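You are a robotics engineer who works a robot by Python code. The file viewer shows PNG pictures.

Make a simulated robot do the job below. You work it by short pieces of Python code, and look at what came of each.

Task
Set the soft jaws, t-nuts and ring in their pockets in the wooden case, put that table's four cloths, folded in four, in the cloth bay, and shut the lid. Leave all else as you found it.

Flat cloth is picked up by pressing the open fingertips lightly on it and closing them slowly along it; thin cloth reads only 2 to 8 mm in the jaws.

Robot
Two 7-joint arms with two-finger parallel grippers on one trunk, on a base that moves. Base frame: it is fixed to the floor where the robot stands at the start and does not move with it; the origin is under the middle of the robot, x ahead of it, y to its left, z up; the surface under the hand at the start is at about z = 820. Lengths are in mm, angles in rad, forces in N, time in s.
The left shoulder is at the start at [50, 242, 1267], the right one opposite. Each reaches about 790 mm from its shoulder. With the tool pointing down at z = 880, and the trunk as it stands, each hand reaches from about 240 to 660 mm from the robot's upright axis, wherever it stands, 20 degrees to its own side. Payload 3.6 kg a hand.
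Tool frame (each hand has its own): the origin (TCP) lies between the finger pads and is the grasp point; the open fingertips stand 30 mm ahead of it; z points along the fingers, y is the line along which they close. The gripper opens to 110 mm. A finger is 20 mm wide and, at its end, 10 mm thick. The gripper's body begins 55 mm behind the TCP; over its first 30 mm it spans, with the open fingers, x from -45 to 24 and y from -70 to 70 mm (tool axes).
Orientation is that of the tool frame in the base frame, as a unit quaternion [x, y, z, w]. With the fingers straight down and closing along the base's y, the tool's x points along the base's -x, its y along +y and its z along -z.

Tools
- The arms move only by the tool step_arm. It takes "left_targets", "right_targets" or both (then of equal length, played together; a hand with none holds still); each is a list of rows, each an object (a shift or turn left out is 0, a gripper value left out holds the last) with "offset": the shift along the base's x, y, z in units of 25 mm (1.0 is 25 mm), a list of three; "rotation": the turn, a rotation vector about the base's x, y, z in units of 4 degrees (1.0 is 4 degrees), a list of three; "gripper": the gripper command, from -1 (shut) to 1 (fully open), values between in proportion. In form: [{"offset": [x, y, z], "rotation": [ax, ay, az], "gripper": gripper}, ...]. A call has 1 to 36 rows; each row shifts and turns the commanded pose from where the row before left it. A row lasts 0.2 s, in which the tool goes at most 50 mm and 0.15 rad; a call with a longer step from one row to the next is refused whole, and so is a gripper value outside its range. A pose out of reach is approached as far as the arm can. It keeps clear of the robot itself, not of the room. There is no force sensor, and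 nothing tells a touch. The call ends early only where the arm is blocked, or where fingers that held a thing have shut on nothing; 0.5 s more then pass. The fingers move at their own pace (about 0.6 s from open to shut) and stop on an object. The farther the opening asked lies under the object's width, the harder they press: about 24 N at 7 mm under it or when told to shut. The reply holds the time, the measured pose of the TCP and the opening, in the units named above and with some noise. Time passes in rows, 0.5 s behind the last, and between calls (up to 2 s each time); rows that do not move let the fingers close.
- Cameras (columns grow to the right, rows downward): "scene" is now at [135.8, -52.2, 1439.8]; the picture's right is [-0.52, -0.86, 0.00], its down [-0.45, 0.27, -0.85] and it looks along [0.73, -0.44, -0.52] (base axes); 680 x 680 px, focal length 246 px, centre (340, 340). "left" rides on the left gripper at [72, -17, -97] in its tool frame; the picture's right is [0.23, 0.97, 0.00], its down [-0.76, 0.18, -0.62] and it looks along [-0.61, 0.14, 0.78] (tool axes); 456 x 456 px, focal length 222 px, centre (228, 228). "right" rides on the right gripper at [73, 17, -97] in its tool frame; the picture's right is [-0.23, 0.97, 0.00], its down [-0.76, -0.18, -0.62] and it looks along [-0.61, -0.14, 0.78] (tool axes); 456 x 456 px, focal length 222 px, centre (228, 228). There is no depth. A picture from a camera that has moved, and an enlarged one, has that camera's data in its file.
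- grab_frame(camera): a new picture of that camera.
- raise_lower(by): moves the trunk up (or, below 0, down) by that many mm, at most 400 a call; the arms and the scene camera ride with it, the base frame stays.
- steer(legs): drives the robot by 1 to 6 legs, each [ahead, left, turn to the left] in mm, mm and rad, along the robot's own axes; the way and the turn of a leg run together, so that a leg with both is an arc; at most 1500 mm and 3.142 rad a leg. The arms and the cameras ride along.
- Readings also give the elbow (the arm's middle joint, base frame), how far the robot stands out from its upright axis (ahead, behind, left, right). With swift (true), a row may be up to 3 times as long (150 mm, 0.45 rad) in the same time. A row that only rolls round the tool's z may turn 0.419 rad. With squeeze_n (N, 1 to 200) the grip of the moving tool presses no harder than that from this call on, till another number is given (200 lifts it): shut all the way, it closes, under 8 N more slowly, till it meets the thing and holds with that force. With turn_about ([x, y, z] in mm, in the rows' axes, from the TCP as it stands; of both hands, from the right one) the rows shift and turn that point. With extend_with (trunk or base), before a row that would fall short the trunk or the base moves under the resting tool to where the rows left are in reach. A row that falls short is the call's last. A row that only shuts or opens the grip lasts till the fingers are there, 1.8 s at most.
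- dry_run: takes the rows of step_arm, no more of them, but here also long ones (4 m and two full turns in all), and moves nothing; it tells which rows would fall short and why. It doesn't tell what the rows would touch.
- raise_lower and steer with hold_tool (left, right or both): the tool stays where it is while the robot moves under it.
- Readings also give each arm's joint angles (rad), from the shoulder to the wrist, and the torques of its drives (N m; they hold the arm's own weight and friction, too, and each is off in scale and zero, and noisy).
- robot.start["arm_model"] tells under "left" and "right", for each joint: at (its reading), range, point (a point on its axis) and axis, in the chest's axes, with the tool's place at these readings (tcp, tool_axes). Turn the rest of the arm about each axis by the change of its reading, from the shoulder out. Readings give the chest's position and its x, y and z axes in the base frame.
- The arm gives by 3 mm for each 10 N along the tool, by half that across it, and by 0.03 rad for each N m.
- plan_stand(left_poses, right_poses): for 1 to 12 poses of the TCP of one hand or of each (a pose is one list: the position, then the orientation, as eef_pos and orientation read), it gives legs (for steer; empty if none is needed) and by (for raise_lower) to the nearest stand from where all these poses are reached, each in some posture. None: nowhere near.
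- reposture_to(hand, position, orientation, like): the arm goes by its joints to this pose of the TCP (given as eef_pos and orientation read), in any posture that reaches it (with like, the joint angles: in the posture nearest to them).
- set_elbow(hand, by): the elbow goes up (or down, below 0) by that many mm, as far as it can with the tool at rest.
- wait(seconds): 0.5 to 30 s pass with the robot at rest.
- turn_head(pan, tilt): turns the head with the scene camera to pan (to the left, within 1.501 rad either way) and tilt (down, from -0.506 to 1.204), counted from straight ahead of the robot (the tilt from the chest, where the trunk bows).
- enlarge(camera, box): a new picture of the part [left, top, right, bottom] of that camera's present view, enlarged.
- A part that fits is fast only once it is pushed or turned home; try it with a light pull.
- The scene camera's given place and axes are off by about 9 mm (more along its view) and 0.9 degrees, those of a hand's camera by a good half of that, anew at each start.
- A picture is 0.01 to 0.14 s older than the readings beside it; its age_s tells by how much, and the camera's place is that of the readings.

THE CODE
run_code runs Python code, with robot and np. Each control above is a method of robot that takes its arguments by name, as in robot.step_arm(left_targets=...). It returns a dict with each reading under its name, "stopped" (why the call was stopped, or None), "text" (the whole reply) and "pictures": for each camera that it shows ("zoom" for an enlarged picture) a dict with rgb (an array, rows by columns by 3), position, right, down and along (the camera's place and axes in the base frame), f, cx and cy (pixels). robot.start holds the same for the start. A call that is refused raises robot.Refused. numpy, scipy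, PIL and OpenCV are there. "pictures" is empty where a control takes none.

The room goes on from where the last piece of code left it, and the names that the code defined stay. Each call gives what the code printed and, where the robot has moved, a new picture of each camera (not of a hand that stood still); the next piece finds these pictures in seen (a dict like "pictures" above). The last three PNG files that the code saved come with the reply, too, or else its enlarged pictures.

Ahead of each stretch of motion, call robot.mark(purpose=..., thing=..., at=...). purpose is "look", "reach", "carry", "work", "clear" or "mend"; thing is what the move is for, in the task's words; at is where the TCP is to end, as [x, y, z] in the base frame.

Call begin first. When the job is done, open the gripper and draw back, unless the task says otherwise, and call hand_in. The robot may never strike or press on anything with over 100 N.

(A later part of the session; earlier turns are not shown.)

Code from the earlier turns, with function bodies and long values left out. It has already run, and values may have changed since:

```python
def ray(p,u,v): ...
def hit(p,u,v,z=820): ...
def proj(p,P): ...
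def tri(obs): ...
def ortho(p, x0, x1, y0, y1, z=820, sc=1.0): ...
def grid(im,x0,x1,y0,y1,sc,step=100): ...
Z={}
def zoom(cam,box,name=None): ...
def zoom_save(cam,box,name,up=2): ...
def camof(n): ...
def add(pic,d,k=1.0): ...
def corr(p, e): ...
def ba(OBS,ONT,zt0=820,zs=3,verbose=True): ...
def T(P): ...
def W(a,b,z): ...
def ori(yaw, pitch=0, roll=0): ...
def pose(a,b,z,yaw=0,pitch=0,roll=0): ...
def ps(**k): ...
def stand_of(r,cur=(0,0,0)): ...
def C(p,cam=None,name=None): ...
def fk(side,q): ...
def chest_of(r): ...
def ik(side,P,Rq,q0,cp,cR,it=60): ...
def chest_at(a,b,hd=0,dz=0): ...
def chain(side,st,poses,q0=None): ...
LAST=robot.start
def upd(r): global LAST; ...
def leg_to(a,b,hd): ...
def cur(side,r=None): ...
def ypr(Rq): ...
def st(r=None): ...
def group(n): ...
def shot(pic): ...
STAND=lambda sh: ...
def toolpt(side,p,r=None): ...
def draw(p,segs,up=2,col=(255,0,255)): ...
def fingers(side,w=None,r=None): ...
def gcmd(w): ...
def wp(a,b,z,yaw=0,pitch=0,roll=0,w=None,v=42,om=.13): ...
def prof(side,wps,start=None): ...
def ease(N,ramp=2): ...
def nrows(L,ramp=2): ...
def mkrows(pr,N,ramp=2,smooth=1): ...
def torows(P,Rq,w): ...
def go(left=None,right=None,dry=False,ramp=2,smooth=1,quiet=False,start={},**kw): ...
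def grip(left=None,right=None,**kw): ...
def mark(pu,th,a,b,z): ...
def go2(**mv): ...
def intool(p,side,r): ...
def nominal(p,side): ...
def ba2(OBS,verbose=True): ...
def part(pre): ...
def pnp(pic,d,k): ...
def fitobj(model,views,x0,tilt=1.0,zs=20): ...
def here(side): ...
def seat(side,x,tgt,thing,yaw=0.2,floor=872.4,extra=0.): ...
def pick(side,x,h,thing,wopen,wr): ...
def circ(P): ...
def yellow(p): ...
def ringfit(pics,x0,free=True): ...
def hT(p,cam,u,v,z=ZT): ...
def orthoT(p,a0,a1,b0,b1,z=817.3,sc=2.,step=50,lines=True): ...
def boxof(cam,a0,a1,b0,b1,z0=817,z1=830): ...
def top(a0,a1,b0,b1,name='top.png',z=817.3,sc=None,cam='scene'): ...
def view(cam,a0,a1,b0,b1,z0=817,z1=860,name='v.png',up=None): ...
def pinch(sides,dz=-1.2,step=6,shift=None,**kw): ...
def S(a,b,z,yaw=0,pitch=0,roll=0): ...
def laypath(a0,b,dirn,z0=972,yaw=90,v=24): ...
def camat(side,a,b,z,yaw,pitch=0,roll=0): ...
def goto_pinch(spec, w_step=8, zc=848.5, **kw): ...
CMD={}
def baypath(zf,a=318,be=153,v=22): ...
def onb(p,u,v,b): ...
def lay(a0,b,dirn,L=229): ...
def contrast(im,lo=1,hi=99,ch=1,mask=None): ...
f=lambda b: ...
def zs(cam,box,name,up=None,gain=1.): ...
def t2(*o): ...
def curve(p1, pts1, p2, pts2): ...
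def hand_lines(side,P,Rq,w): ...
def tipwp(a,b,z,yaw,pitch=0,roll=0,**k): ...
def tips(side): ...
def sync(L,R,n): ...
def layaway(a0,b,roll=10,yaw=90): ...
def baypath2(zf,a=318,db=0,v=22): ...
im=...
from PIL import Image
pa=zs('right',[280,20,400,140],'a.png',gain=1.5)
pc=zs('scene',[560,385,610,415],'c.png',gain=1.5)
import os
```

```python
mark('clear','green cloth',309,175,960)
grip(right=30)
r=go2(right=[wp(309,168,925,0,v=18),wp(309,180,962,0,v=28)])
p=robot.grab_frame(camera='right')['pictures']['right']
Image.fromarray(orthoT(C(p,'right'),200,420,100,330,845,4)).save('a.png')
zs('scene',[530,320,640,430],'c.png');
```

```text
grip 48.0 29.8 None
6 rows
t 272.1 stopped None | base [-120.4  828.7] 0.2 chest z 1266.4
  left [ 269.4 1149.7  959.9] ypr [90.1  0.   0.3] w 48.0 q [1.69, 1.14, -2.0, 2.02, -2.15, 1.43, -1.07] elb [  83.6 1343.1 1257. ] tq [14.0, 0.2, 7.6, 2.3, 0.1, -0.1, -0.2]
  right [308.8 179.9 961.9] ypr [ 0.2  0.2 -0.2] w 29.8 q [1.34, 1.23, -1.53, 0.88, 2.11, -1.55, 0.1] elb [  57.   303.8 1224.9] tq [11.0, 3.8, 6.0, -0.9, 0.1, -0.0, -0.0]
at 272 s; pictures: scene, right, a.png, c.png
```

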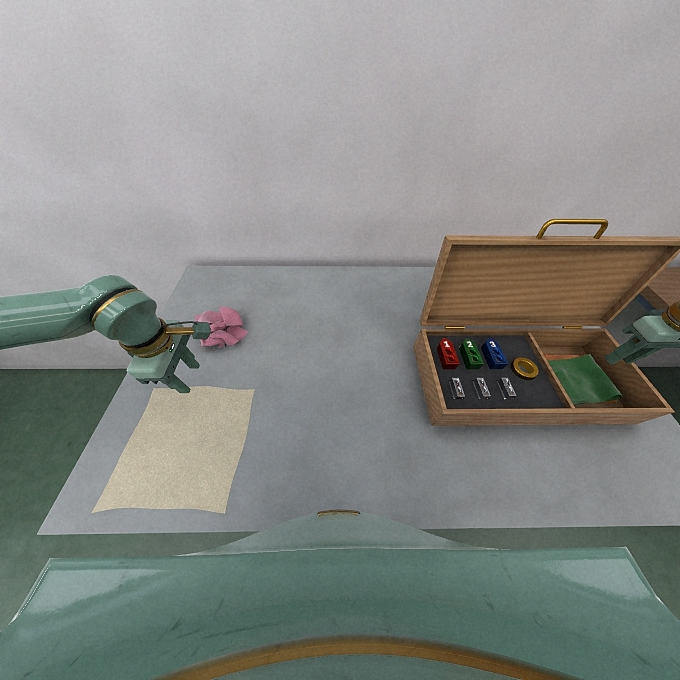

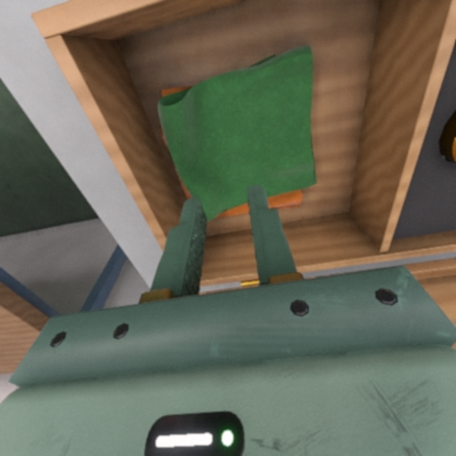

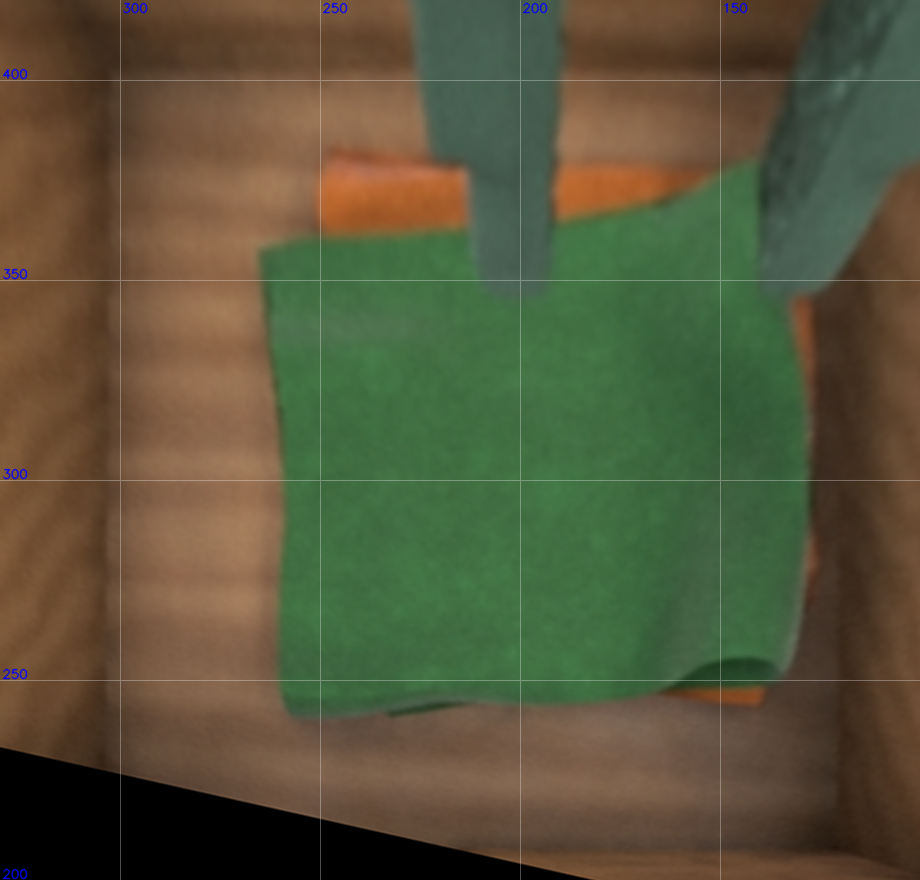

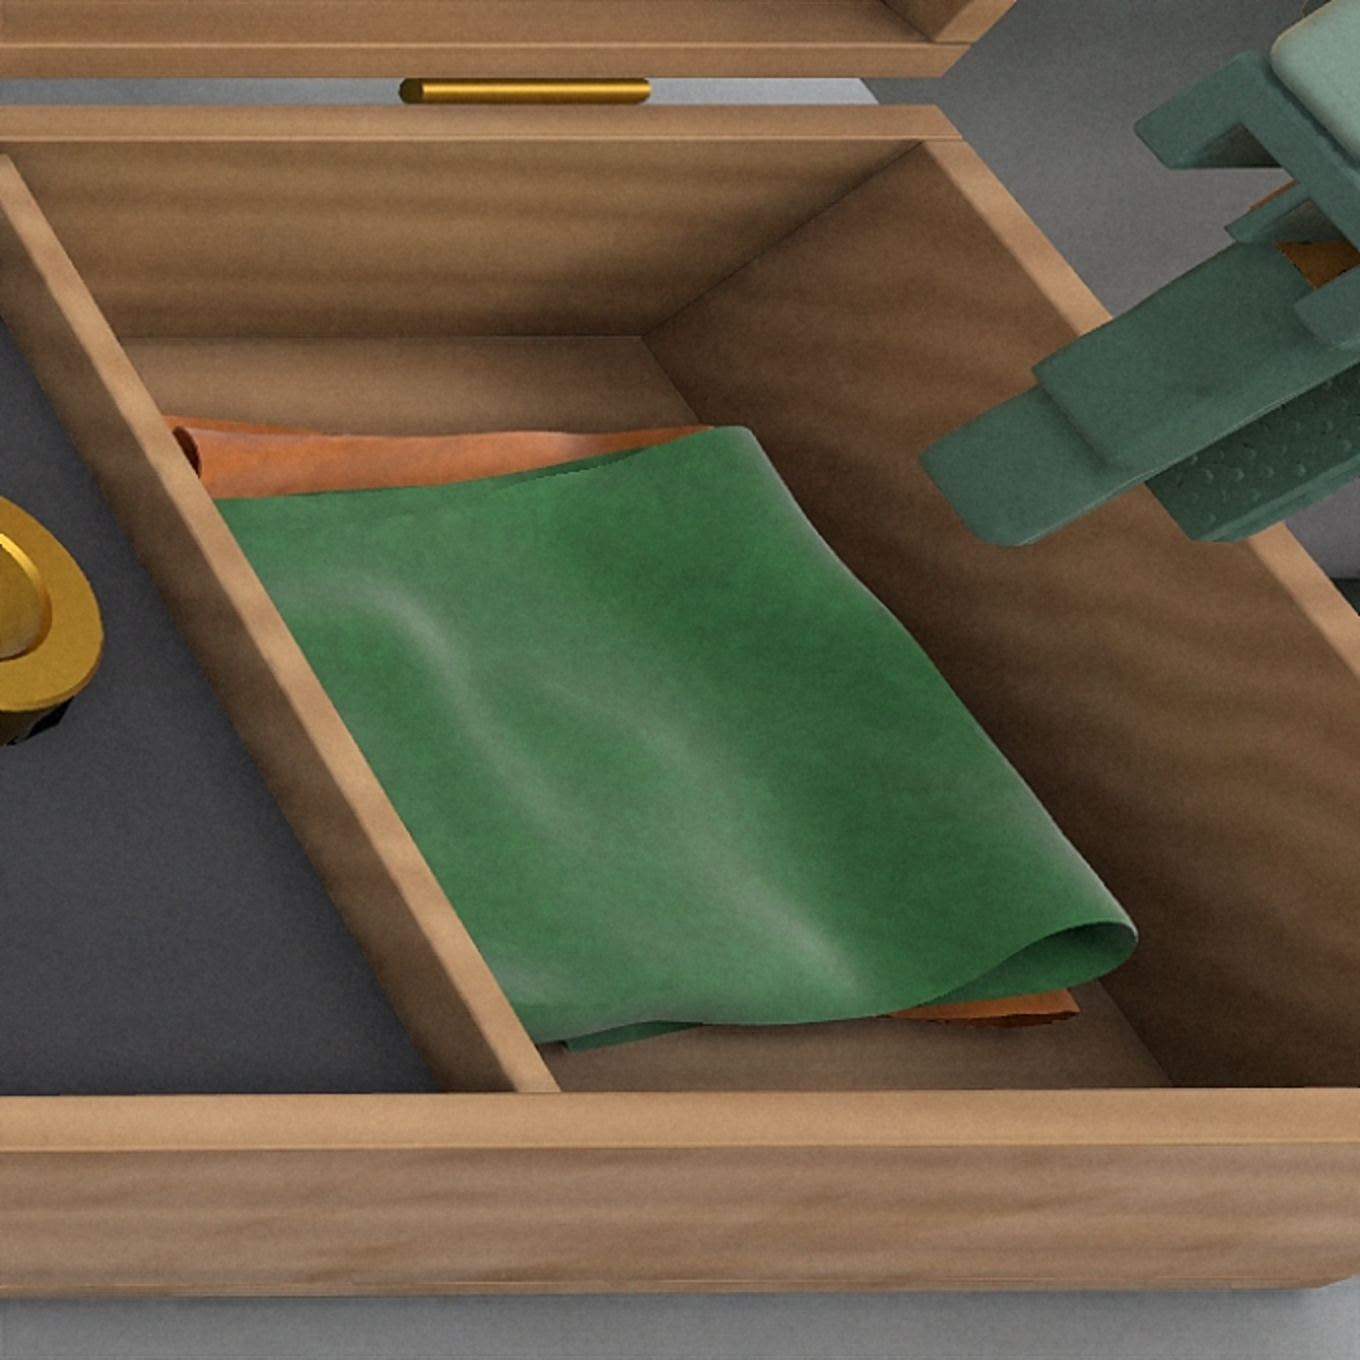

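```python
top(-20,360,1000,1380,'a.png')
for stn in [(-120.4,930,0,0),(-140,950,0,0)]:
    print(stn)
    chain('right',stn,[(309,stn[1]-650,962,0),(260,600,990,30),(190,950,950,80),(163,1080,846,90),(163,1080,992,90),(170,930,992,90),(348,930,861,90,0,10),(330,950,920,70),(280,1034,900,0),(280,1034,846,0),(280,1034,1035,0)],LAST['right_joint angles'])
    chain('left',stn,[(270,stn[1]+320,960,90),(163,1288,846,90),(163,1288,992,90),(170,1138,992,90),(348,1138,861,90,0,10),(330,1250,960,90)],LAST['left_joint angles'])
```

```text
(-120.4, 930, 0, 0)
right (309, 280, 962, 0) [1.34, 1.22, -1.53, 0.87, 2.11, -1.55, 0.09] 0.0 0.0 elbow [  59.   405.8 1226. ]
right (260, 600, 990, 30) [1.42, 1.24, -1.6, 2.09, 1.88, -1.67, 0.85] 0.0 0.0 elbow [  55.5  403.  1236.4]
right (190, 950, 950, 80) [1.35, 0.17, -1.71, 1.93, 1.79, -1.82, 0.97] 0.0 0.0 elbow [ 226.3  664.2 1169.1]
right (163, 1080, 846, 90) [1.06, -0.26, -1.77, 1.31, 1.53, -1.69, 0.62] 0.0 0.0 elbow [ 169.3  797.1 1097.2]
right (163, 1080, 992, 90) [1.37, -0.25, -1.63, 1.58, 1.93, -1.94, 0.9] 0.0 0.0 elbow [ 212.5  794.7 1184.2]
right (170, 930, 992, 90) [1.4, 0.23, -1.64, 2.09, 1.91, -1.93, 0.93] 0.0 0.0 elbow [ 229.6  646.7 1186.6]
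right (348, 930, 861, 90, 0, 10) [1.14, 0.02, -1.45, 0.98, 1.78, -1.78, -0.06] 0.0 0.0 elbow [ 203.5  711.7 1116.8]
right (330, 950, 920, 70) [1.24, 0.1, -1.52, 1.36, 1.73, -1.8, 0.61] 0.1 0.0 elbow [ 217.4  685.1 1143.2]
right (280, 1034, 900, 0) [1.23, -0.13, -1.64, 1.24, 1.7, -1.72, 1.94] 0.1 0.0 elbow [ 207.8  758.2 1140.9]
right (280, 1034, 846, 0) [1.13, -0.17, -1.67, 1.09, 1.58, -1.6, 1.81] 0.1 0.0 elbow [ 190.5  769.9 1113.9]
right (280, 1034, 1035, 0) [1.51, -0.1, -1.54, 1.42, 2.05, -1.94, 2.14] 0.0 0.0 elbow [ 234.2  748.1 1223.4]
left (270, 1250, 960, 90) [1.68, 1.14, -2.0, 2.02, -2.15, 1.42, -1.06] 0.0 0.0 elbow [  84.8 1443.9 1258.9]
left (163, 1288, 846, 90) [1.38, 1.29, -2.15, 2.11, -2.45, 1.08, -0.83] 0.0 0.0 elbow [  30.2 1465.1 1222.5]
left (163, 1288, 992, 90) [1.72, 1.55, -1.99, 2.39, -2.31, 1.59, -1.17] 0.0 0.0 elbow [ -37.  1483.1 1257.6]
left (170, 1138, 992, 90) [1.63, 0.98, -1.91, 2.46, -2.35, 1.62, -0.54] 0.0 0.0 elbow [ 126.2 1415.4 1251.9]
left (348, 1138, 861, 90, 0, 10) [1.39, 0.56, -1.89, 1.36, -1.98, 1.42, -1.16] 0.0 0.0 elbow [ 197.  1313.8 1186. ]
left (330, 1250, 960, 90) [1.62, 1.01, -1.91, 1.78, -2.08, 1.45, -1.2] 0.0 0.0 elbow [ 119.5 1420.7 1251.6]
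(-140, 950, 0, 0)
right (309, 300, 962, 0) [1.35, 1.12, -1.52, 0.72, 2.12, -1.58, 0.05] 0.1 0.0 elbow [  64.8  439.9 1220.3]
right (260, 600, 990, 30) [1.44, 1.23, -1.6, 1.99, 1.91, -1.66, 0.75] 0.0 0.0 elbow [  37.8  423.6 1238. ]
right (190, 950, 950, 80) [1.37, 0.24, -1.71, 1.93, 1.79, -1.79, 0.88] 0.0 0.0 elbow [ 206.2  663.1 1175.3]
right (163, 1080, 846, 90) [1.09, -0.2, -1.77, 1.35, 1.54, -1.67, 0.58] 0.0 0.0 elbow [ 160.6  798.1 1101.9]
right (163, 1080, 992, 90) [1.41, -0.18, -1.64, 1.61, 1.94, -1.9, 0.84] 0.0 0.0 elbow [ 202.   793.3 1191.4]
right (170, 930, 992, 90) [1.42, 0.3, -1.65, 2.09, 1.91, -1.89, 0.83] 0.0 0.0 elbow [ 207.7  643.2 1193.8]
right (348, 930, 861, 90, 0, 10) [1.17, 0.03, -1.46, 0.91, 1.81, -1.75, -0.15] 0.1 0.0 elbow [ 188.1  727.7 1124.1]
right (330, 950, 920, 70) [1.27, 0.14, -1.53, 1.32, 1.75, -1.76, 0.52] 0.1 0.0 elbow [ 200.8  694.  1151.2]
right (280, 1034, 900, 0) [1.27, -0.08, -1.66, 1.23, 1.73, -1.68, 1.87] 0.1 0.0 elbow [ 195.   763.5 1149.2]
right (280, 1034, 846, 0) [1.17, -0.13, -1.69, 1.08, 1.62, -1.56, 1.75] 0.1 0.0 elbow [ 178.7  776.4 1121. ]
right (280, 1034, 1035, 0) [1.54, -0.04, -1.57, 1.41, 2.06, -1.89, 2.06] 0.0 0.0 elbow [ 218.5  751.2 1232.1]
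left (270, 1270, 960, 90) [1.68, 1.09, -1.99, 1.95, -2.12, 1.42, -1.1] 0.0 0.0 elbow [  77.4 1456.6 1259. ]
left (163, 1288, 846, 90) [1.38, 1.21, -2.11, 2.07, -2.43, 1.11, -0.79] 0.0 0.0 elbow [  34.6 1474.7 1216.1]
left (163, 1288, 992, 90) [1.74, 1.44, -2.0, 2.36, -2.28, 1.57, -1.08] 0.0 0.0 elbow [ -20.7 1497.3 1260.8]
left (170, 1138, 992, 90) [1.63, 0.88, -1.9, 2.38, -2.31, 1.61, -0.52] 0.0 0.0 elbow [ 129.2 1415.4 1253.6]
left (348, 1138, 861, 90, 0, 10) [1.39, 0.47, -1.88, 1.24, -1.95, 1.44, -1.2] 0.0 0.0 elbow [ 188.9 1307.4 1182.9]
left (330, 1250, 960, 90) [1.62, 0.92, -1.9, 1.7, -2.06, 1.45, -1.19] 0.0 0.0 elbow [ 121.  1423.  1250.9]
at 272 s; pictures: a.png
```

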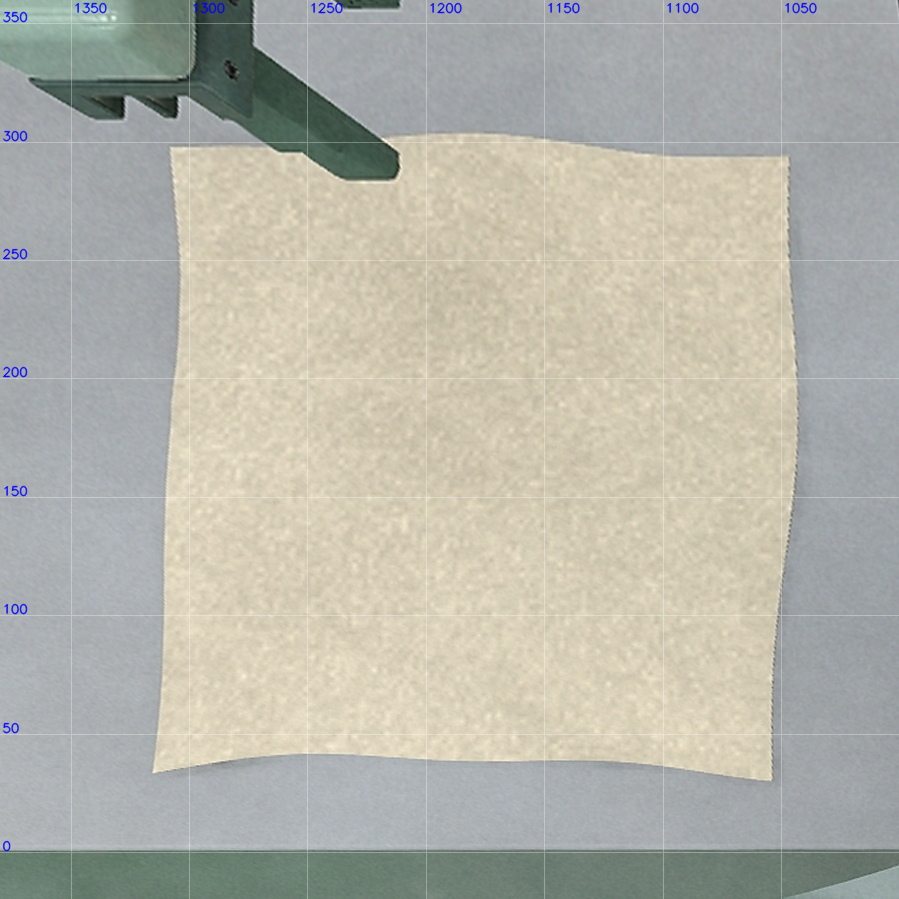

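```python
mark('reach','cream cloth',163,1070,875)
r=upd(robot.steer(legs=[leg_to(-125,935,0)]));st()
r=go2(right=[wp(290,400,985,8,w=36),wp(255,620,992,32,w=44),wp(195,930,955,78,w=48),wp(166,1052,900,90,w=48,v=30),wp(163,1070,872,90,w=48,v=20)],
      left=[wp(200,1280,930,90,w=48,v=20),wp(167,1285,872,90,w=48,v=20)])
top(-20,360,1000,1380,'a.png')
```

```text
t 273.7 stopped None | base [-128.9  934.5] -0.0 chest z 1266.6
  left [ 265.4 1256.   959.5] ypr [89.9 -0.1  0.3] w 48.0 q [1.69, 1.14, -2.0, 2.02, -2.15, 1.43, -1.07] elb [  79.2 1448.9 1257.2] tq [14.0, 0.0, 7.6, 1.8, 0.1, -0.2, -0.3]
  right [303.4 285.8 962.8] ypr [ 0.1  0.1 -0.1] w 29.8 q [1.34, 1.22, -1.53, 0.88, 2.11, -1.56, 0.1] elb [  51.2  410.1 1224.8] tq [10.8, 4.0, 5.6, -0.5, -0.1, 0.0, 0.1]
24 rows
t 278.8 stopped None | base [-128.8  934.1] -0.0 chest z 1266.9
  left [ 166.6 1284.2  872.4] ypr [89.9  0.  -0.2] w 48.0 q [1.44, 1.32, -2.11, 2.17, -2.43, 1.18, -0.87] elb [  21.8 1472.4 1229.1] tq [9.9, 2.8, 5.3, 3.8, 0.1, -0.1, -0.3]
  right [ 162.5 1069.7  870.8] ypr [90.5 -0.3  0. ] w 48.8 q [1.14, -0.21, -1.77, 1.44, 1.61, -1.73, 0.68] elb [ 181.1  786.2 1113. ] tq [11.0, -4.7, 6.9, 2.6, -0.1, 0.1, 0.1]
at 279 s; pictures: scene, right, left, a.png
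```

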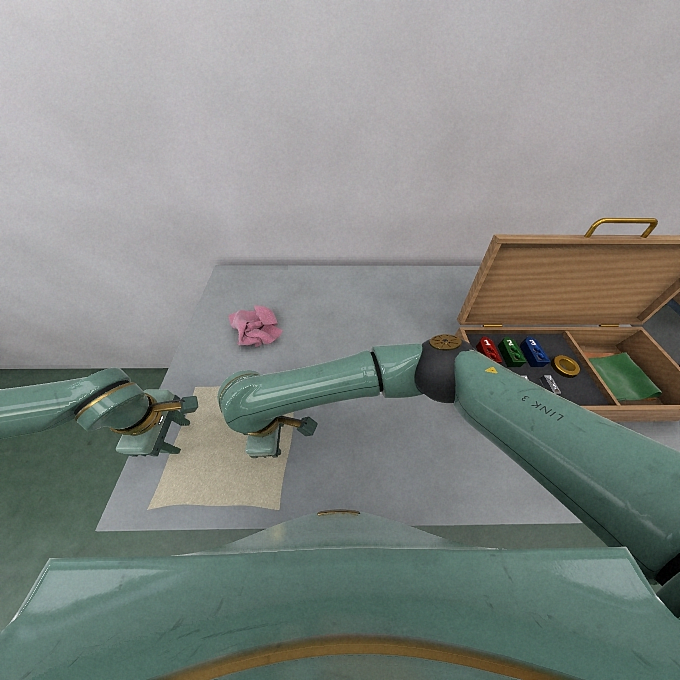

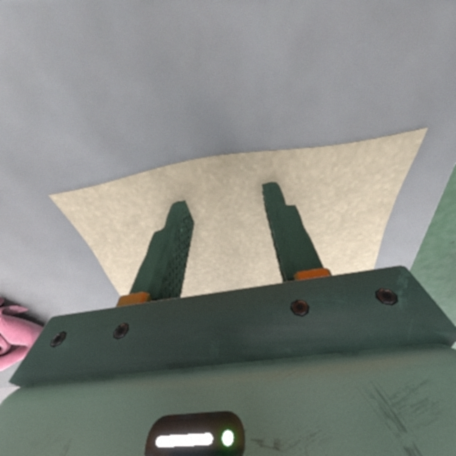

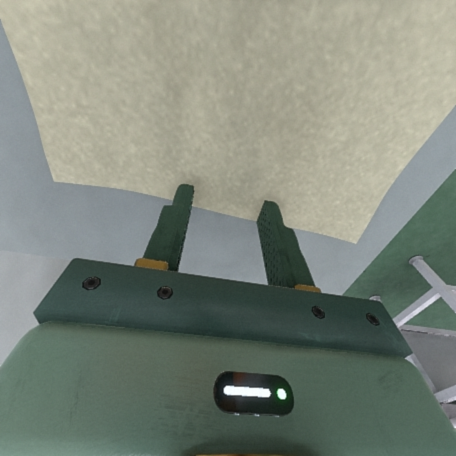

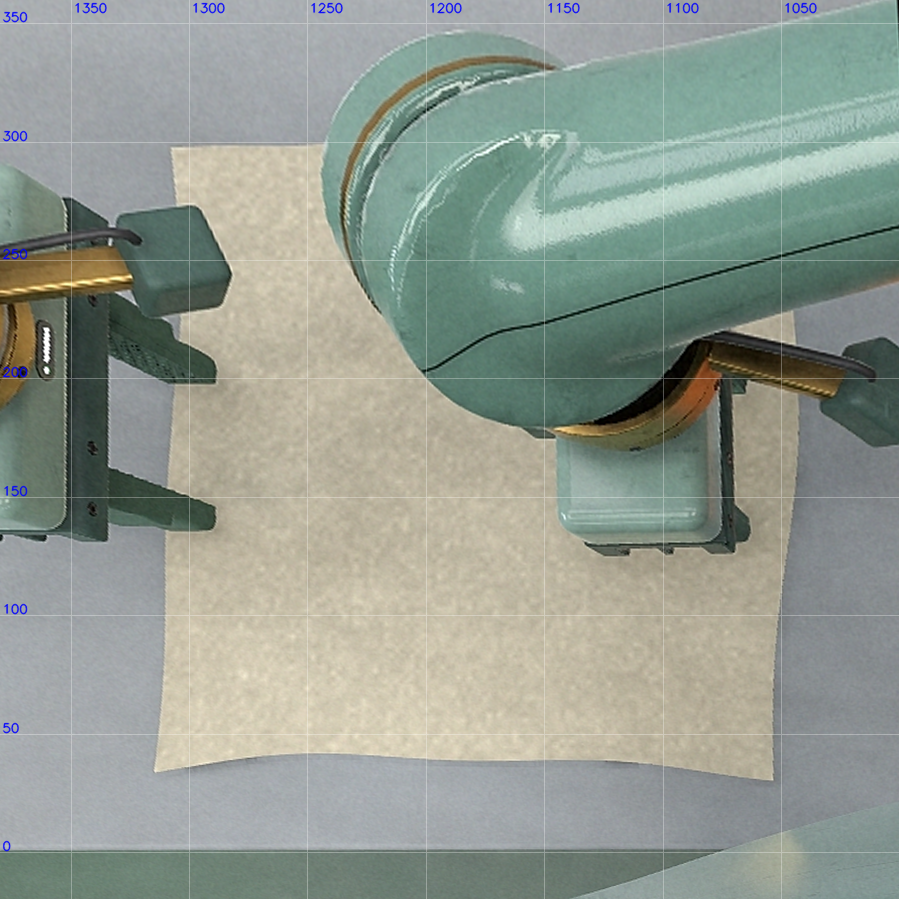

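```python
print('R cam FR',hT(seen['right'],'right',49,195,821),'NR',hT(seen['right'],'right',427,128,821))
print('L cam FL',hT(seen['left'],'left',53,181,821),'NL',hT(seen['left'],'left',356,243,821))
Z['pink9']=zs('scene',[220,292,292,364],'a.png')
```

```text
R cam FR [ 291.6 1044.5] NR [  32.9 1054. ]
L cam FL [ 295.4 1305.7] NL [  36.1 1311.3]
at 279 s; pictures: a.png
```

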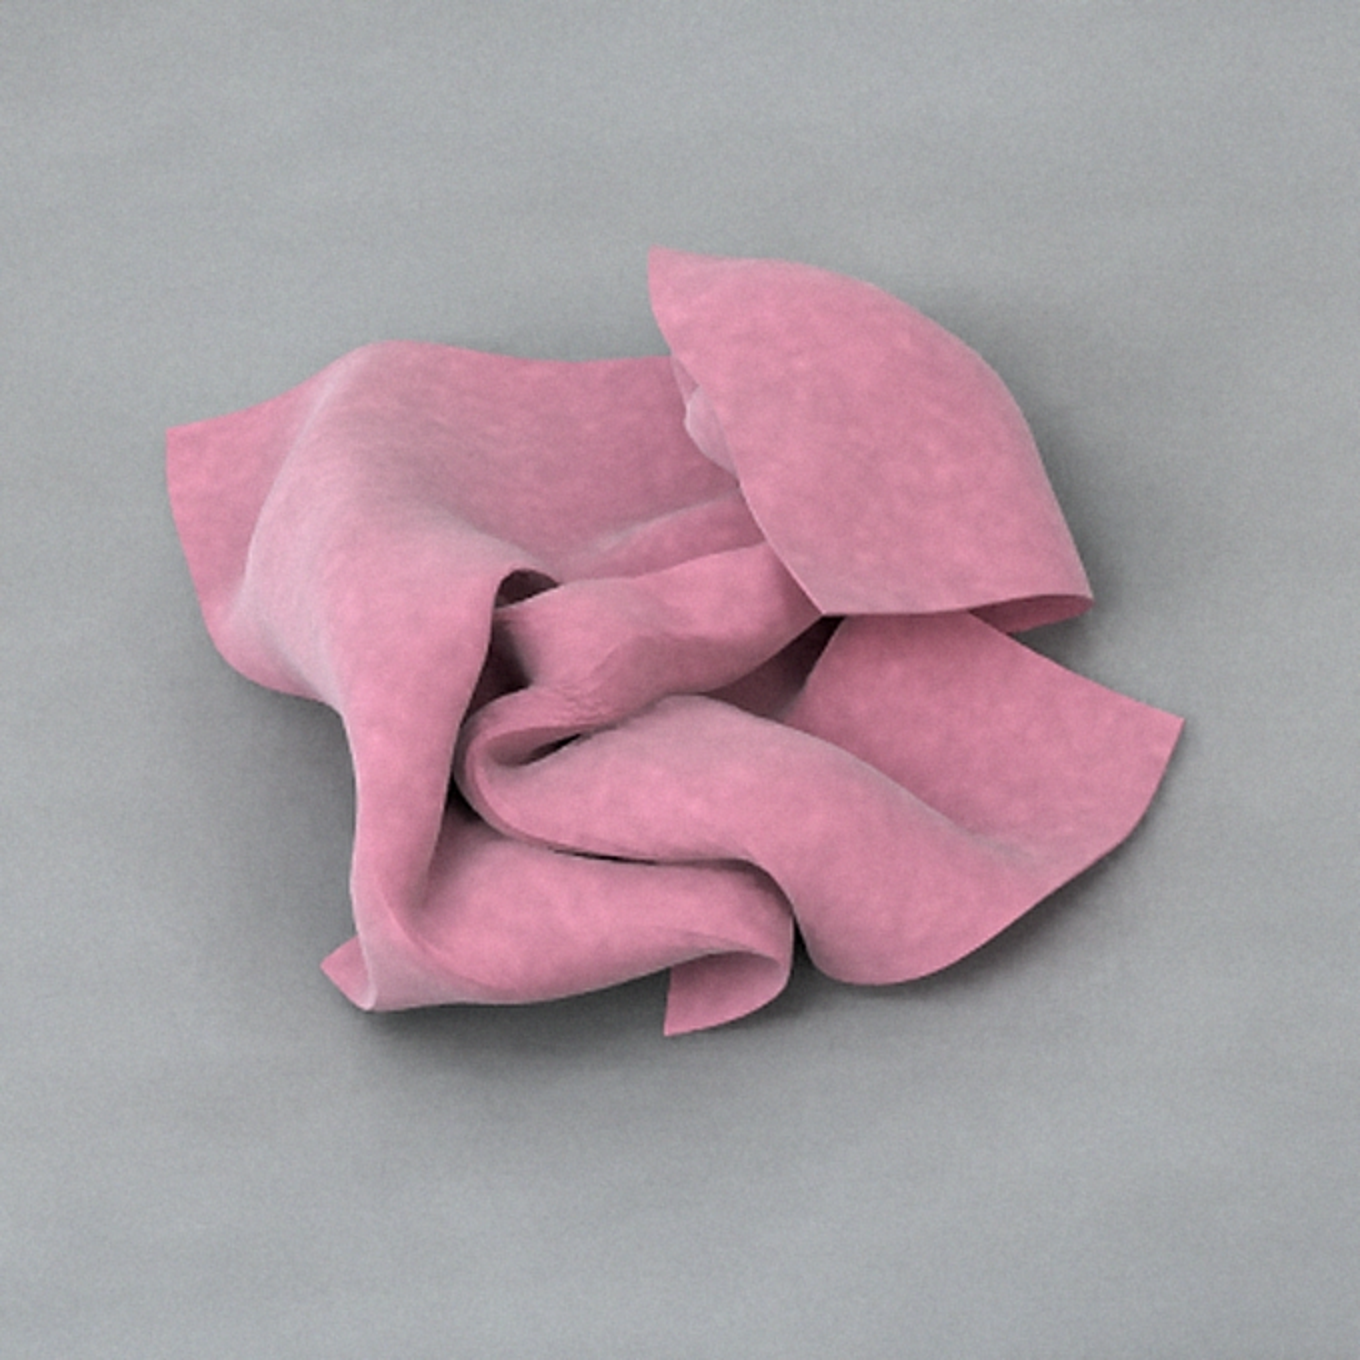

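```python
mark('work','cream cloth',162.5,1070,846.5)
r=goto_pinch(dict(right=(162.5,1070,90),left=(166,1284,90)),w_step=6,zc=846.5)
top(-20,360,1000,1380,'a.png')
```

```text
t 286.3 stopped None | base [-128.8  934.1] -0.0 chest z 1267.0
  left [ 166.1 1282.9  851.7] ypr [90.1  0.  -0.2] w 5.5 q [1.38, 1.27, -2.11, 2.11, -2.44, 1.12, -0.83] elb [  31.4 1467.7 1219.4] tq [5.8, 2.2, 1.9, 1.3, -0.2, -0.3, -0.3]
  right [ 161.6 1069.9  850.9] ypr [89.7  0.3 -0.1] w 4.0 q [1.1, -0.21, -1.78, 1.39, 1.55, -1.68, 0.65] elb [ 174.4  786.5 1102.1] tq [8.9, -3.0, 3.5, 0.9, -0.2, -0.2, 0.0]
at 286 s; pictures: scene, right, left, a.png
```

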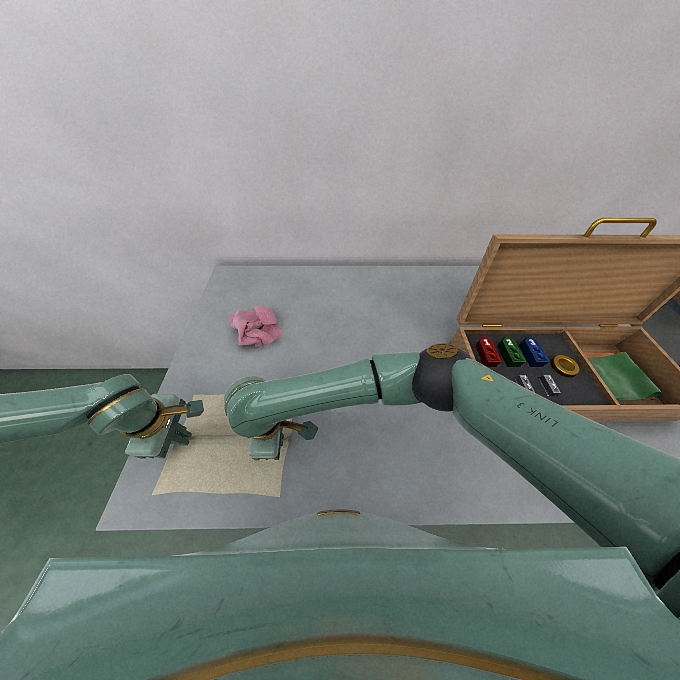

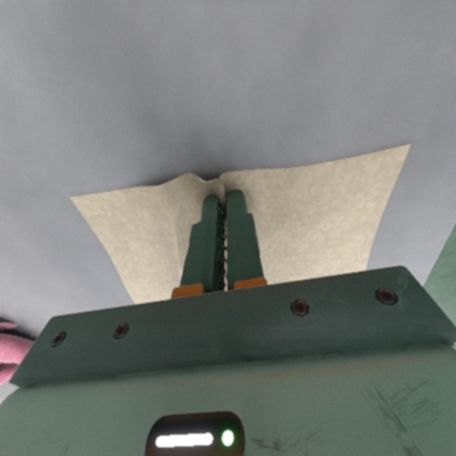

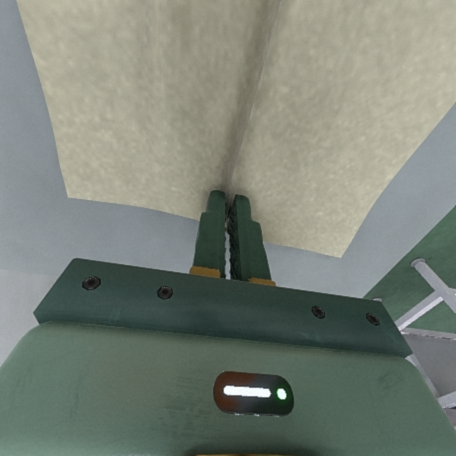

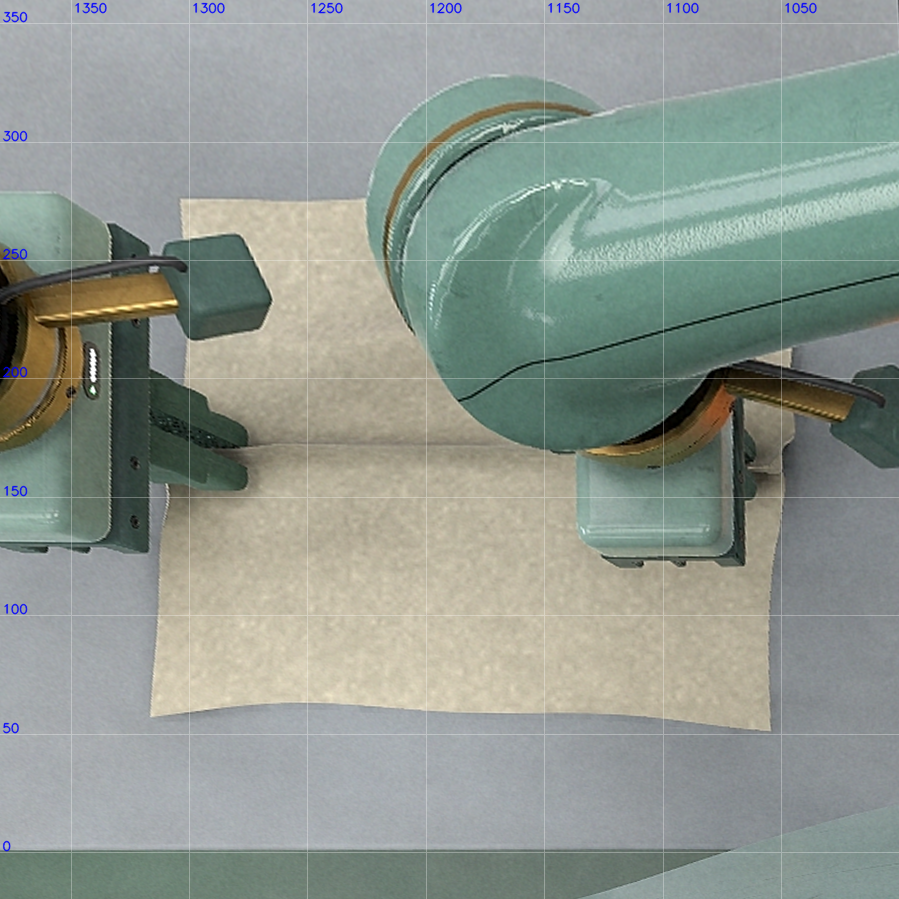

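```python
mark('work','cream cloth',164,920,992)
def liftpath(a,b,db,a1): return [wp(a,b,900,90,v=20),wp(a,b-3,955,90,v=24),wp(a1,b+db*.3,988,90,v=26),wp(a1,b+db*.8,992,90,v=26),wp(a1,b+db,992,90,v=16)]
r=go2(right=liftpath(162.5,1070,-150,164),left=liftpath(166,1284,-150,164),start=CMD)
view('scene',120,210,880,1180,820,1000,'a.png')
```

```text
14 rows
t 289.6 stopped None | base [-128.8  934.1] -0.0 chest z 1266.1
  left [ 164.3 1133.9  992.1] ypr [90.1  0.  -0.2] w 2.2 q [1.64, 0.94, -1.91, 2.46, -2.35, 1.62, -0.5] elb [ 130.5 1412.7 1251.1] tq [12.2, 0.2, 5.8, 2.8, 0.0, -0.1, -0.3]
  right [164.2 919.2 992.6] ypr [89.7  0.1  0.1] w 3.0 q [1.44, 0.28, -1.67, 2.14, 1.91, -1.89, 0.92] elb [ 224.   636.1 1194.9] tq [12.3, -1.4, 6.6, 1.2, 0.0, -0.0, 0.0]
at 290 s; pictures: scene, right, left, a.png
```

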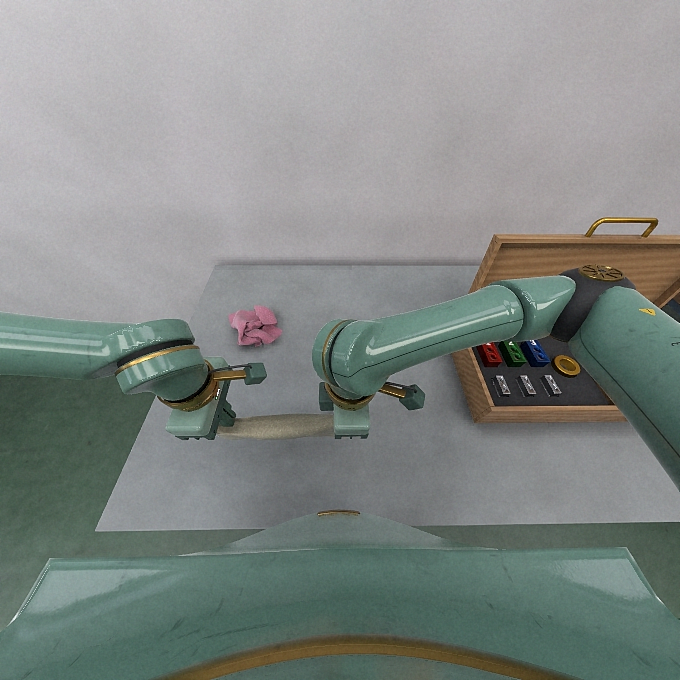

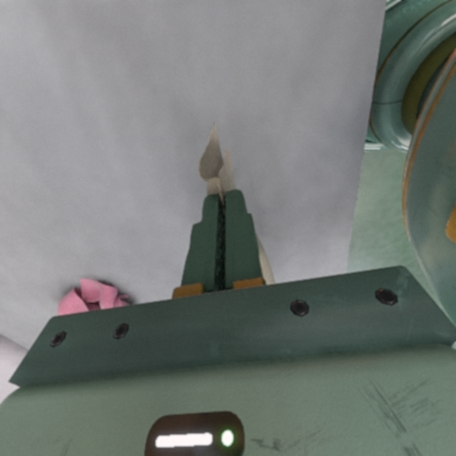

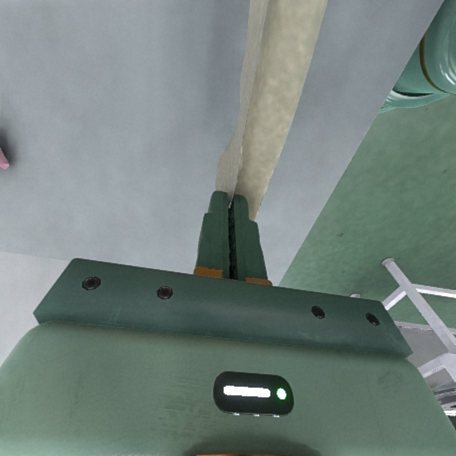

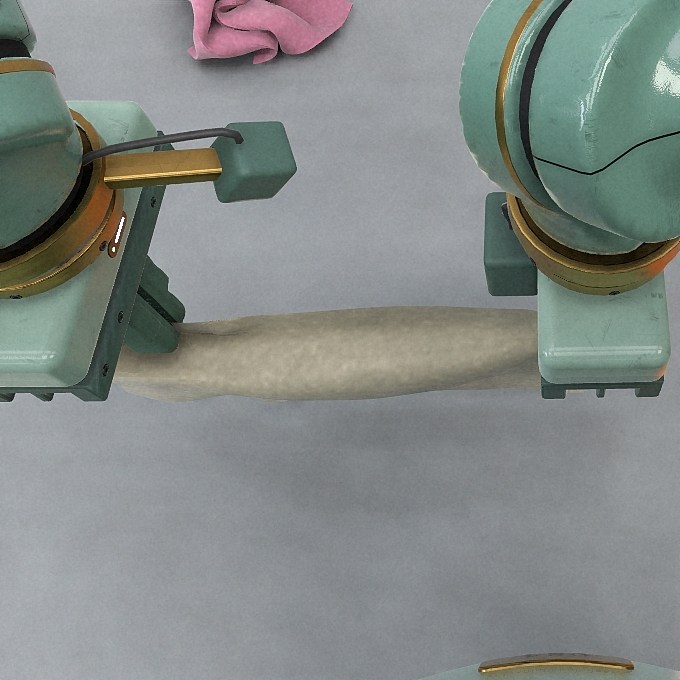

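```python
mark('work','cream cloth',342,920,861)
r=go2(right=layaway(164,920),left=layaway(164,1134))
top(170,400,860,1200,'a.png')
```

```text
14 rows
t 293.4 stopped None | base [-128.8  934.1] -0.0 chest z 1266.2
  left [ 341.5 1133.7  861.2] ypr [90.  -0.3  9.9] w 2.2 q [1.4, 0.55, -1.88, 1.38, -1.99, 1.43, -1.14] elb [ 192.7 1316.6 1184. ] tq [19.1, 0.4, 6.8, 1.4, 0.1, -0.0, -0.3]
  right [341.4 919.9 860.7] ypr [89.9  0.2  9.8] w 3.0 q [1.17, 0.08, -1.49, 1.06, 1.81, -1.76, -0.04] elb [ 201.5  696.9 1118.9] tq [15.4, -2.2, 5.7, 2.4, 0.0, 0.1, 0.0]
at 293 s; pictures: scene, right, left, a.png
```

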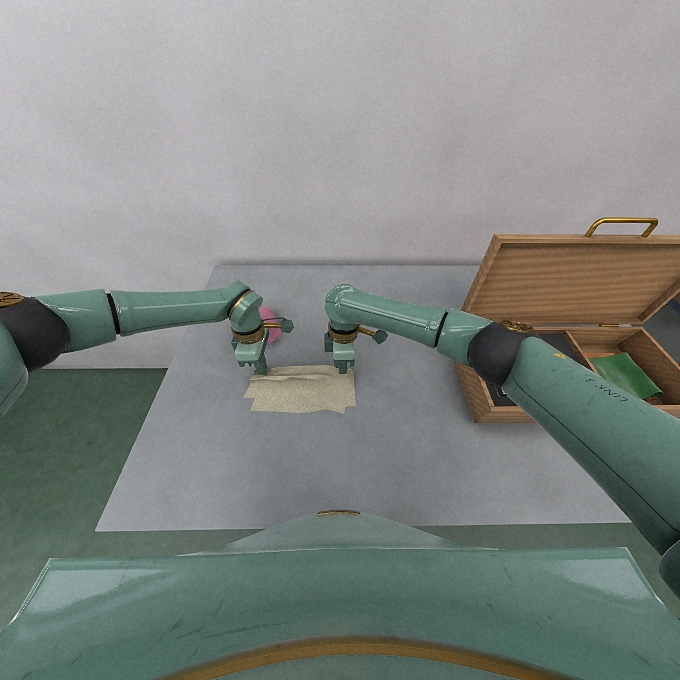

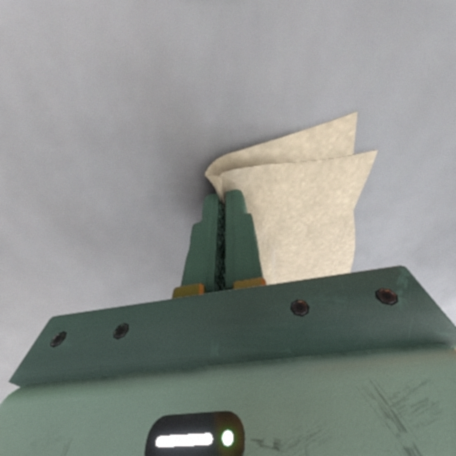

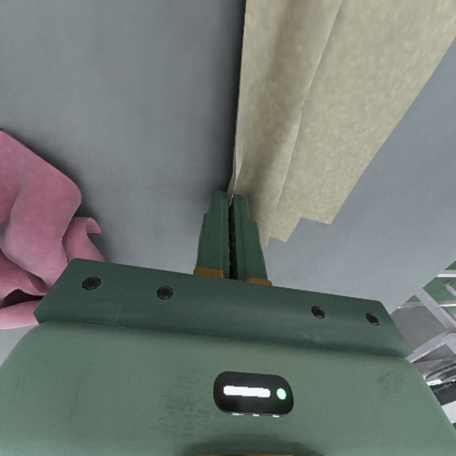

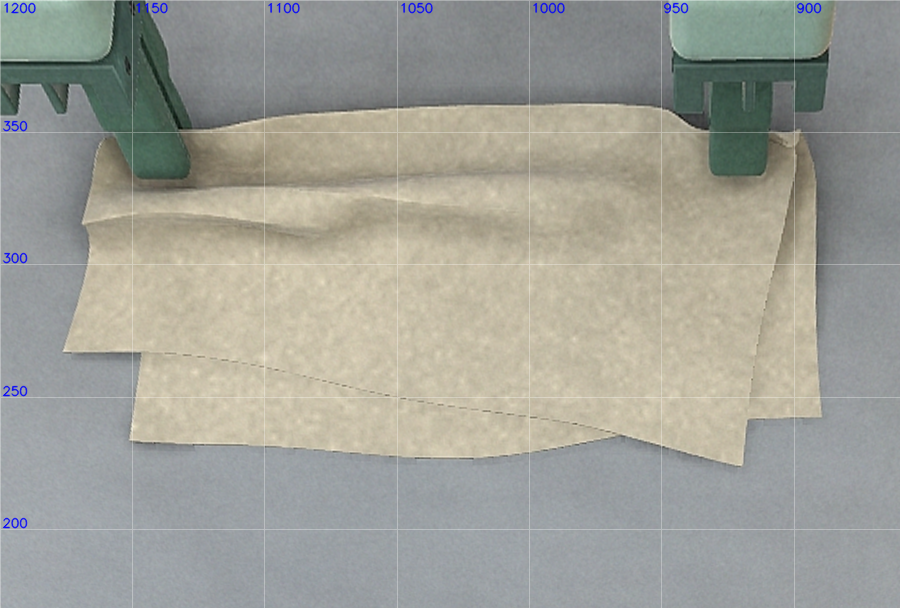

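```python
zs('scene',[235,355,305,425],'a.png')
zs('left',[190,110,350,270],'b.png')
zs('right',[190,90,390,290],'c.png');
```

```text
at 293 s; pictures: a.png, b.png, c.png
```

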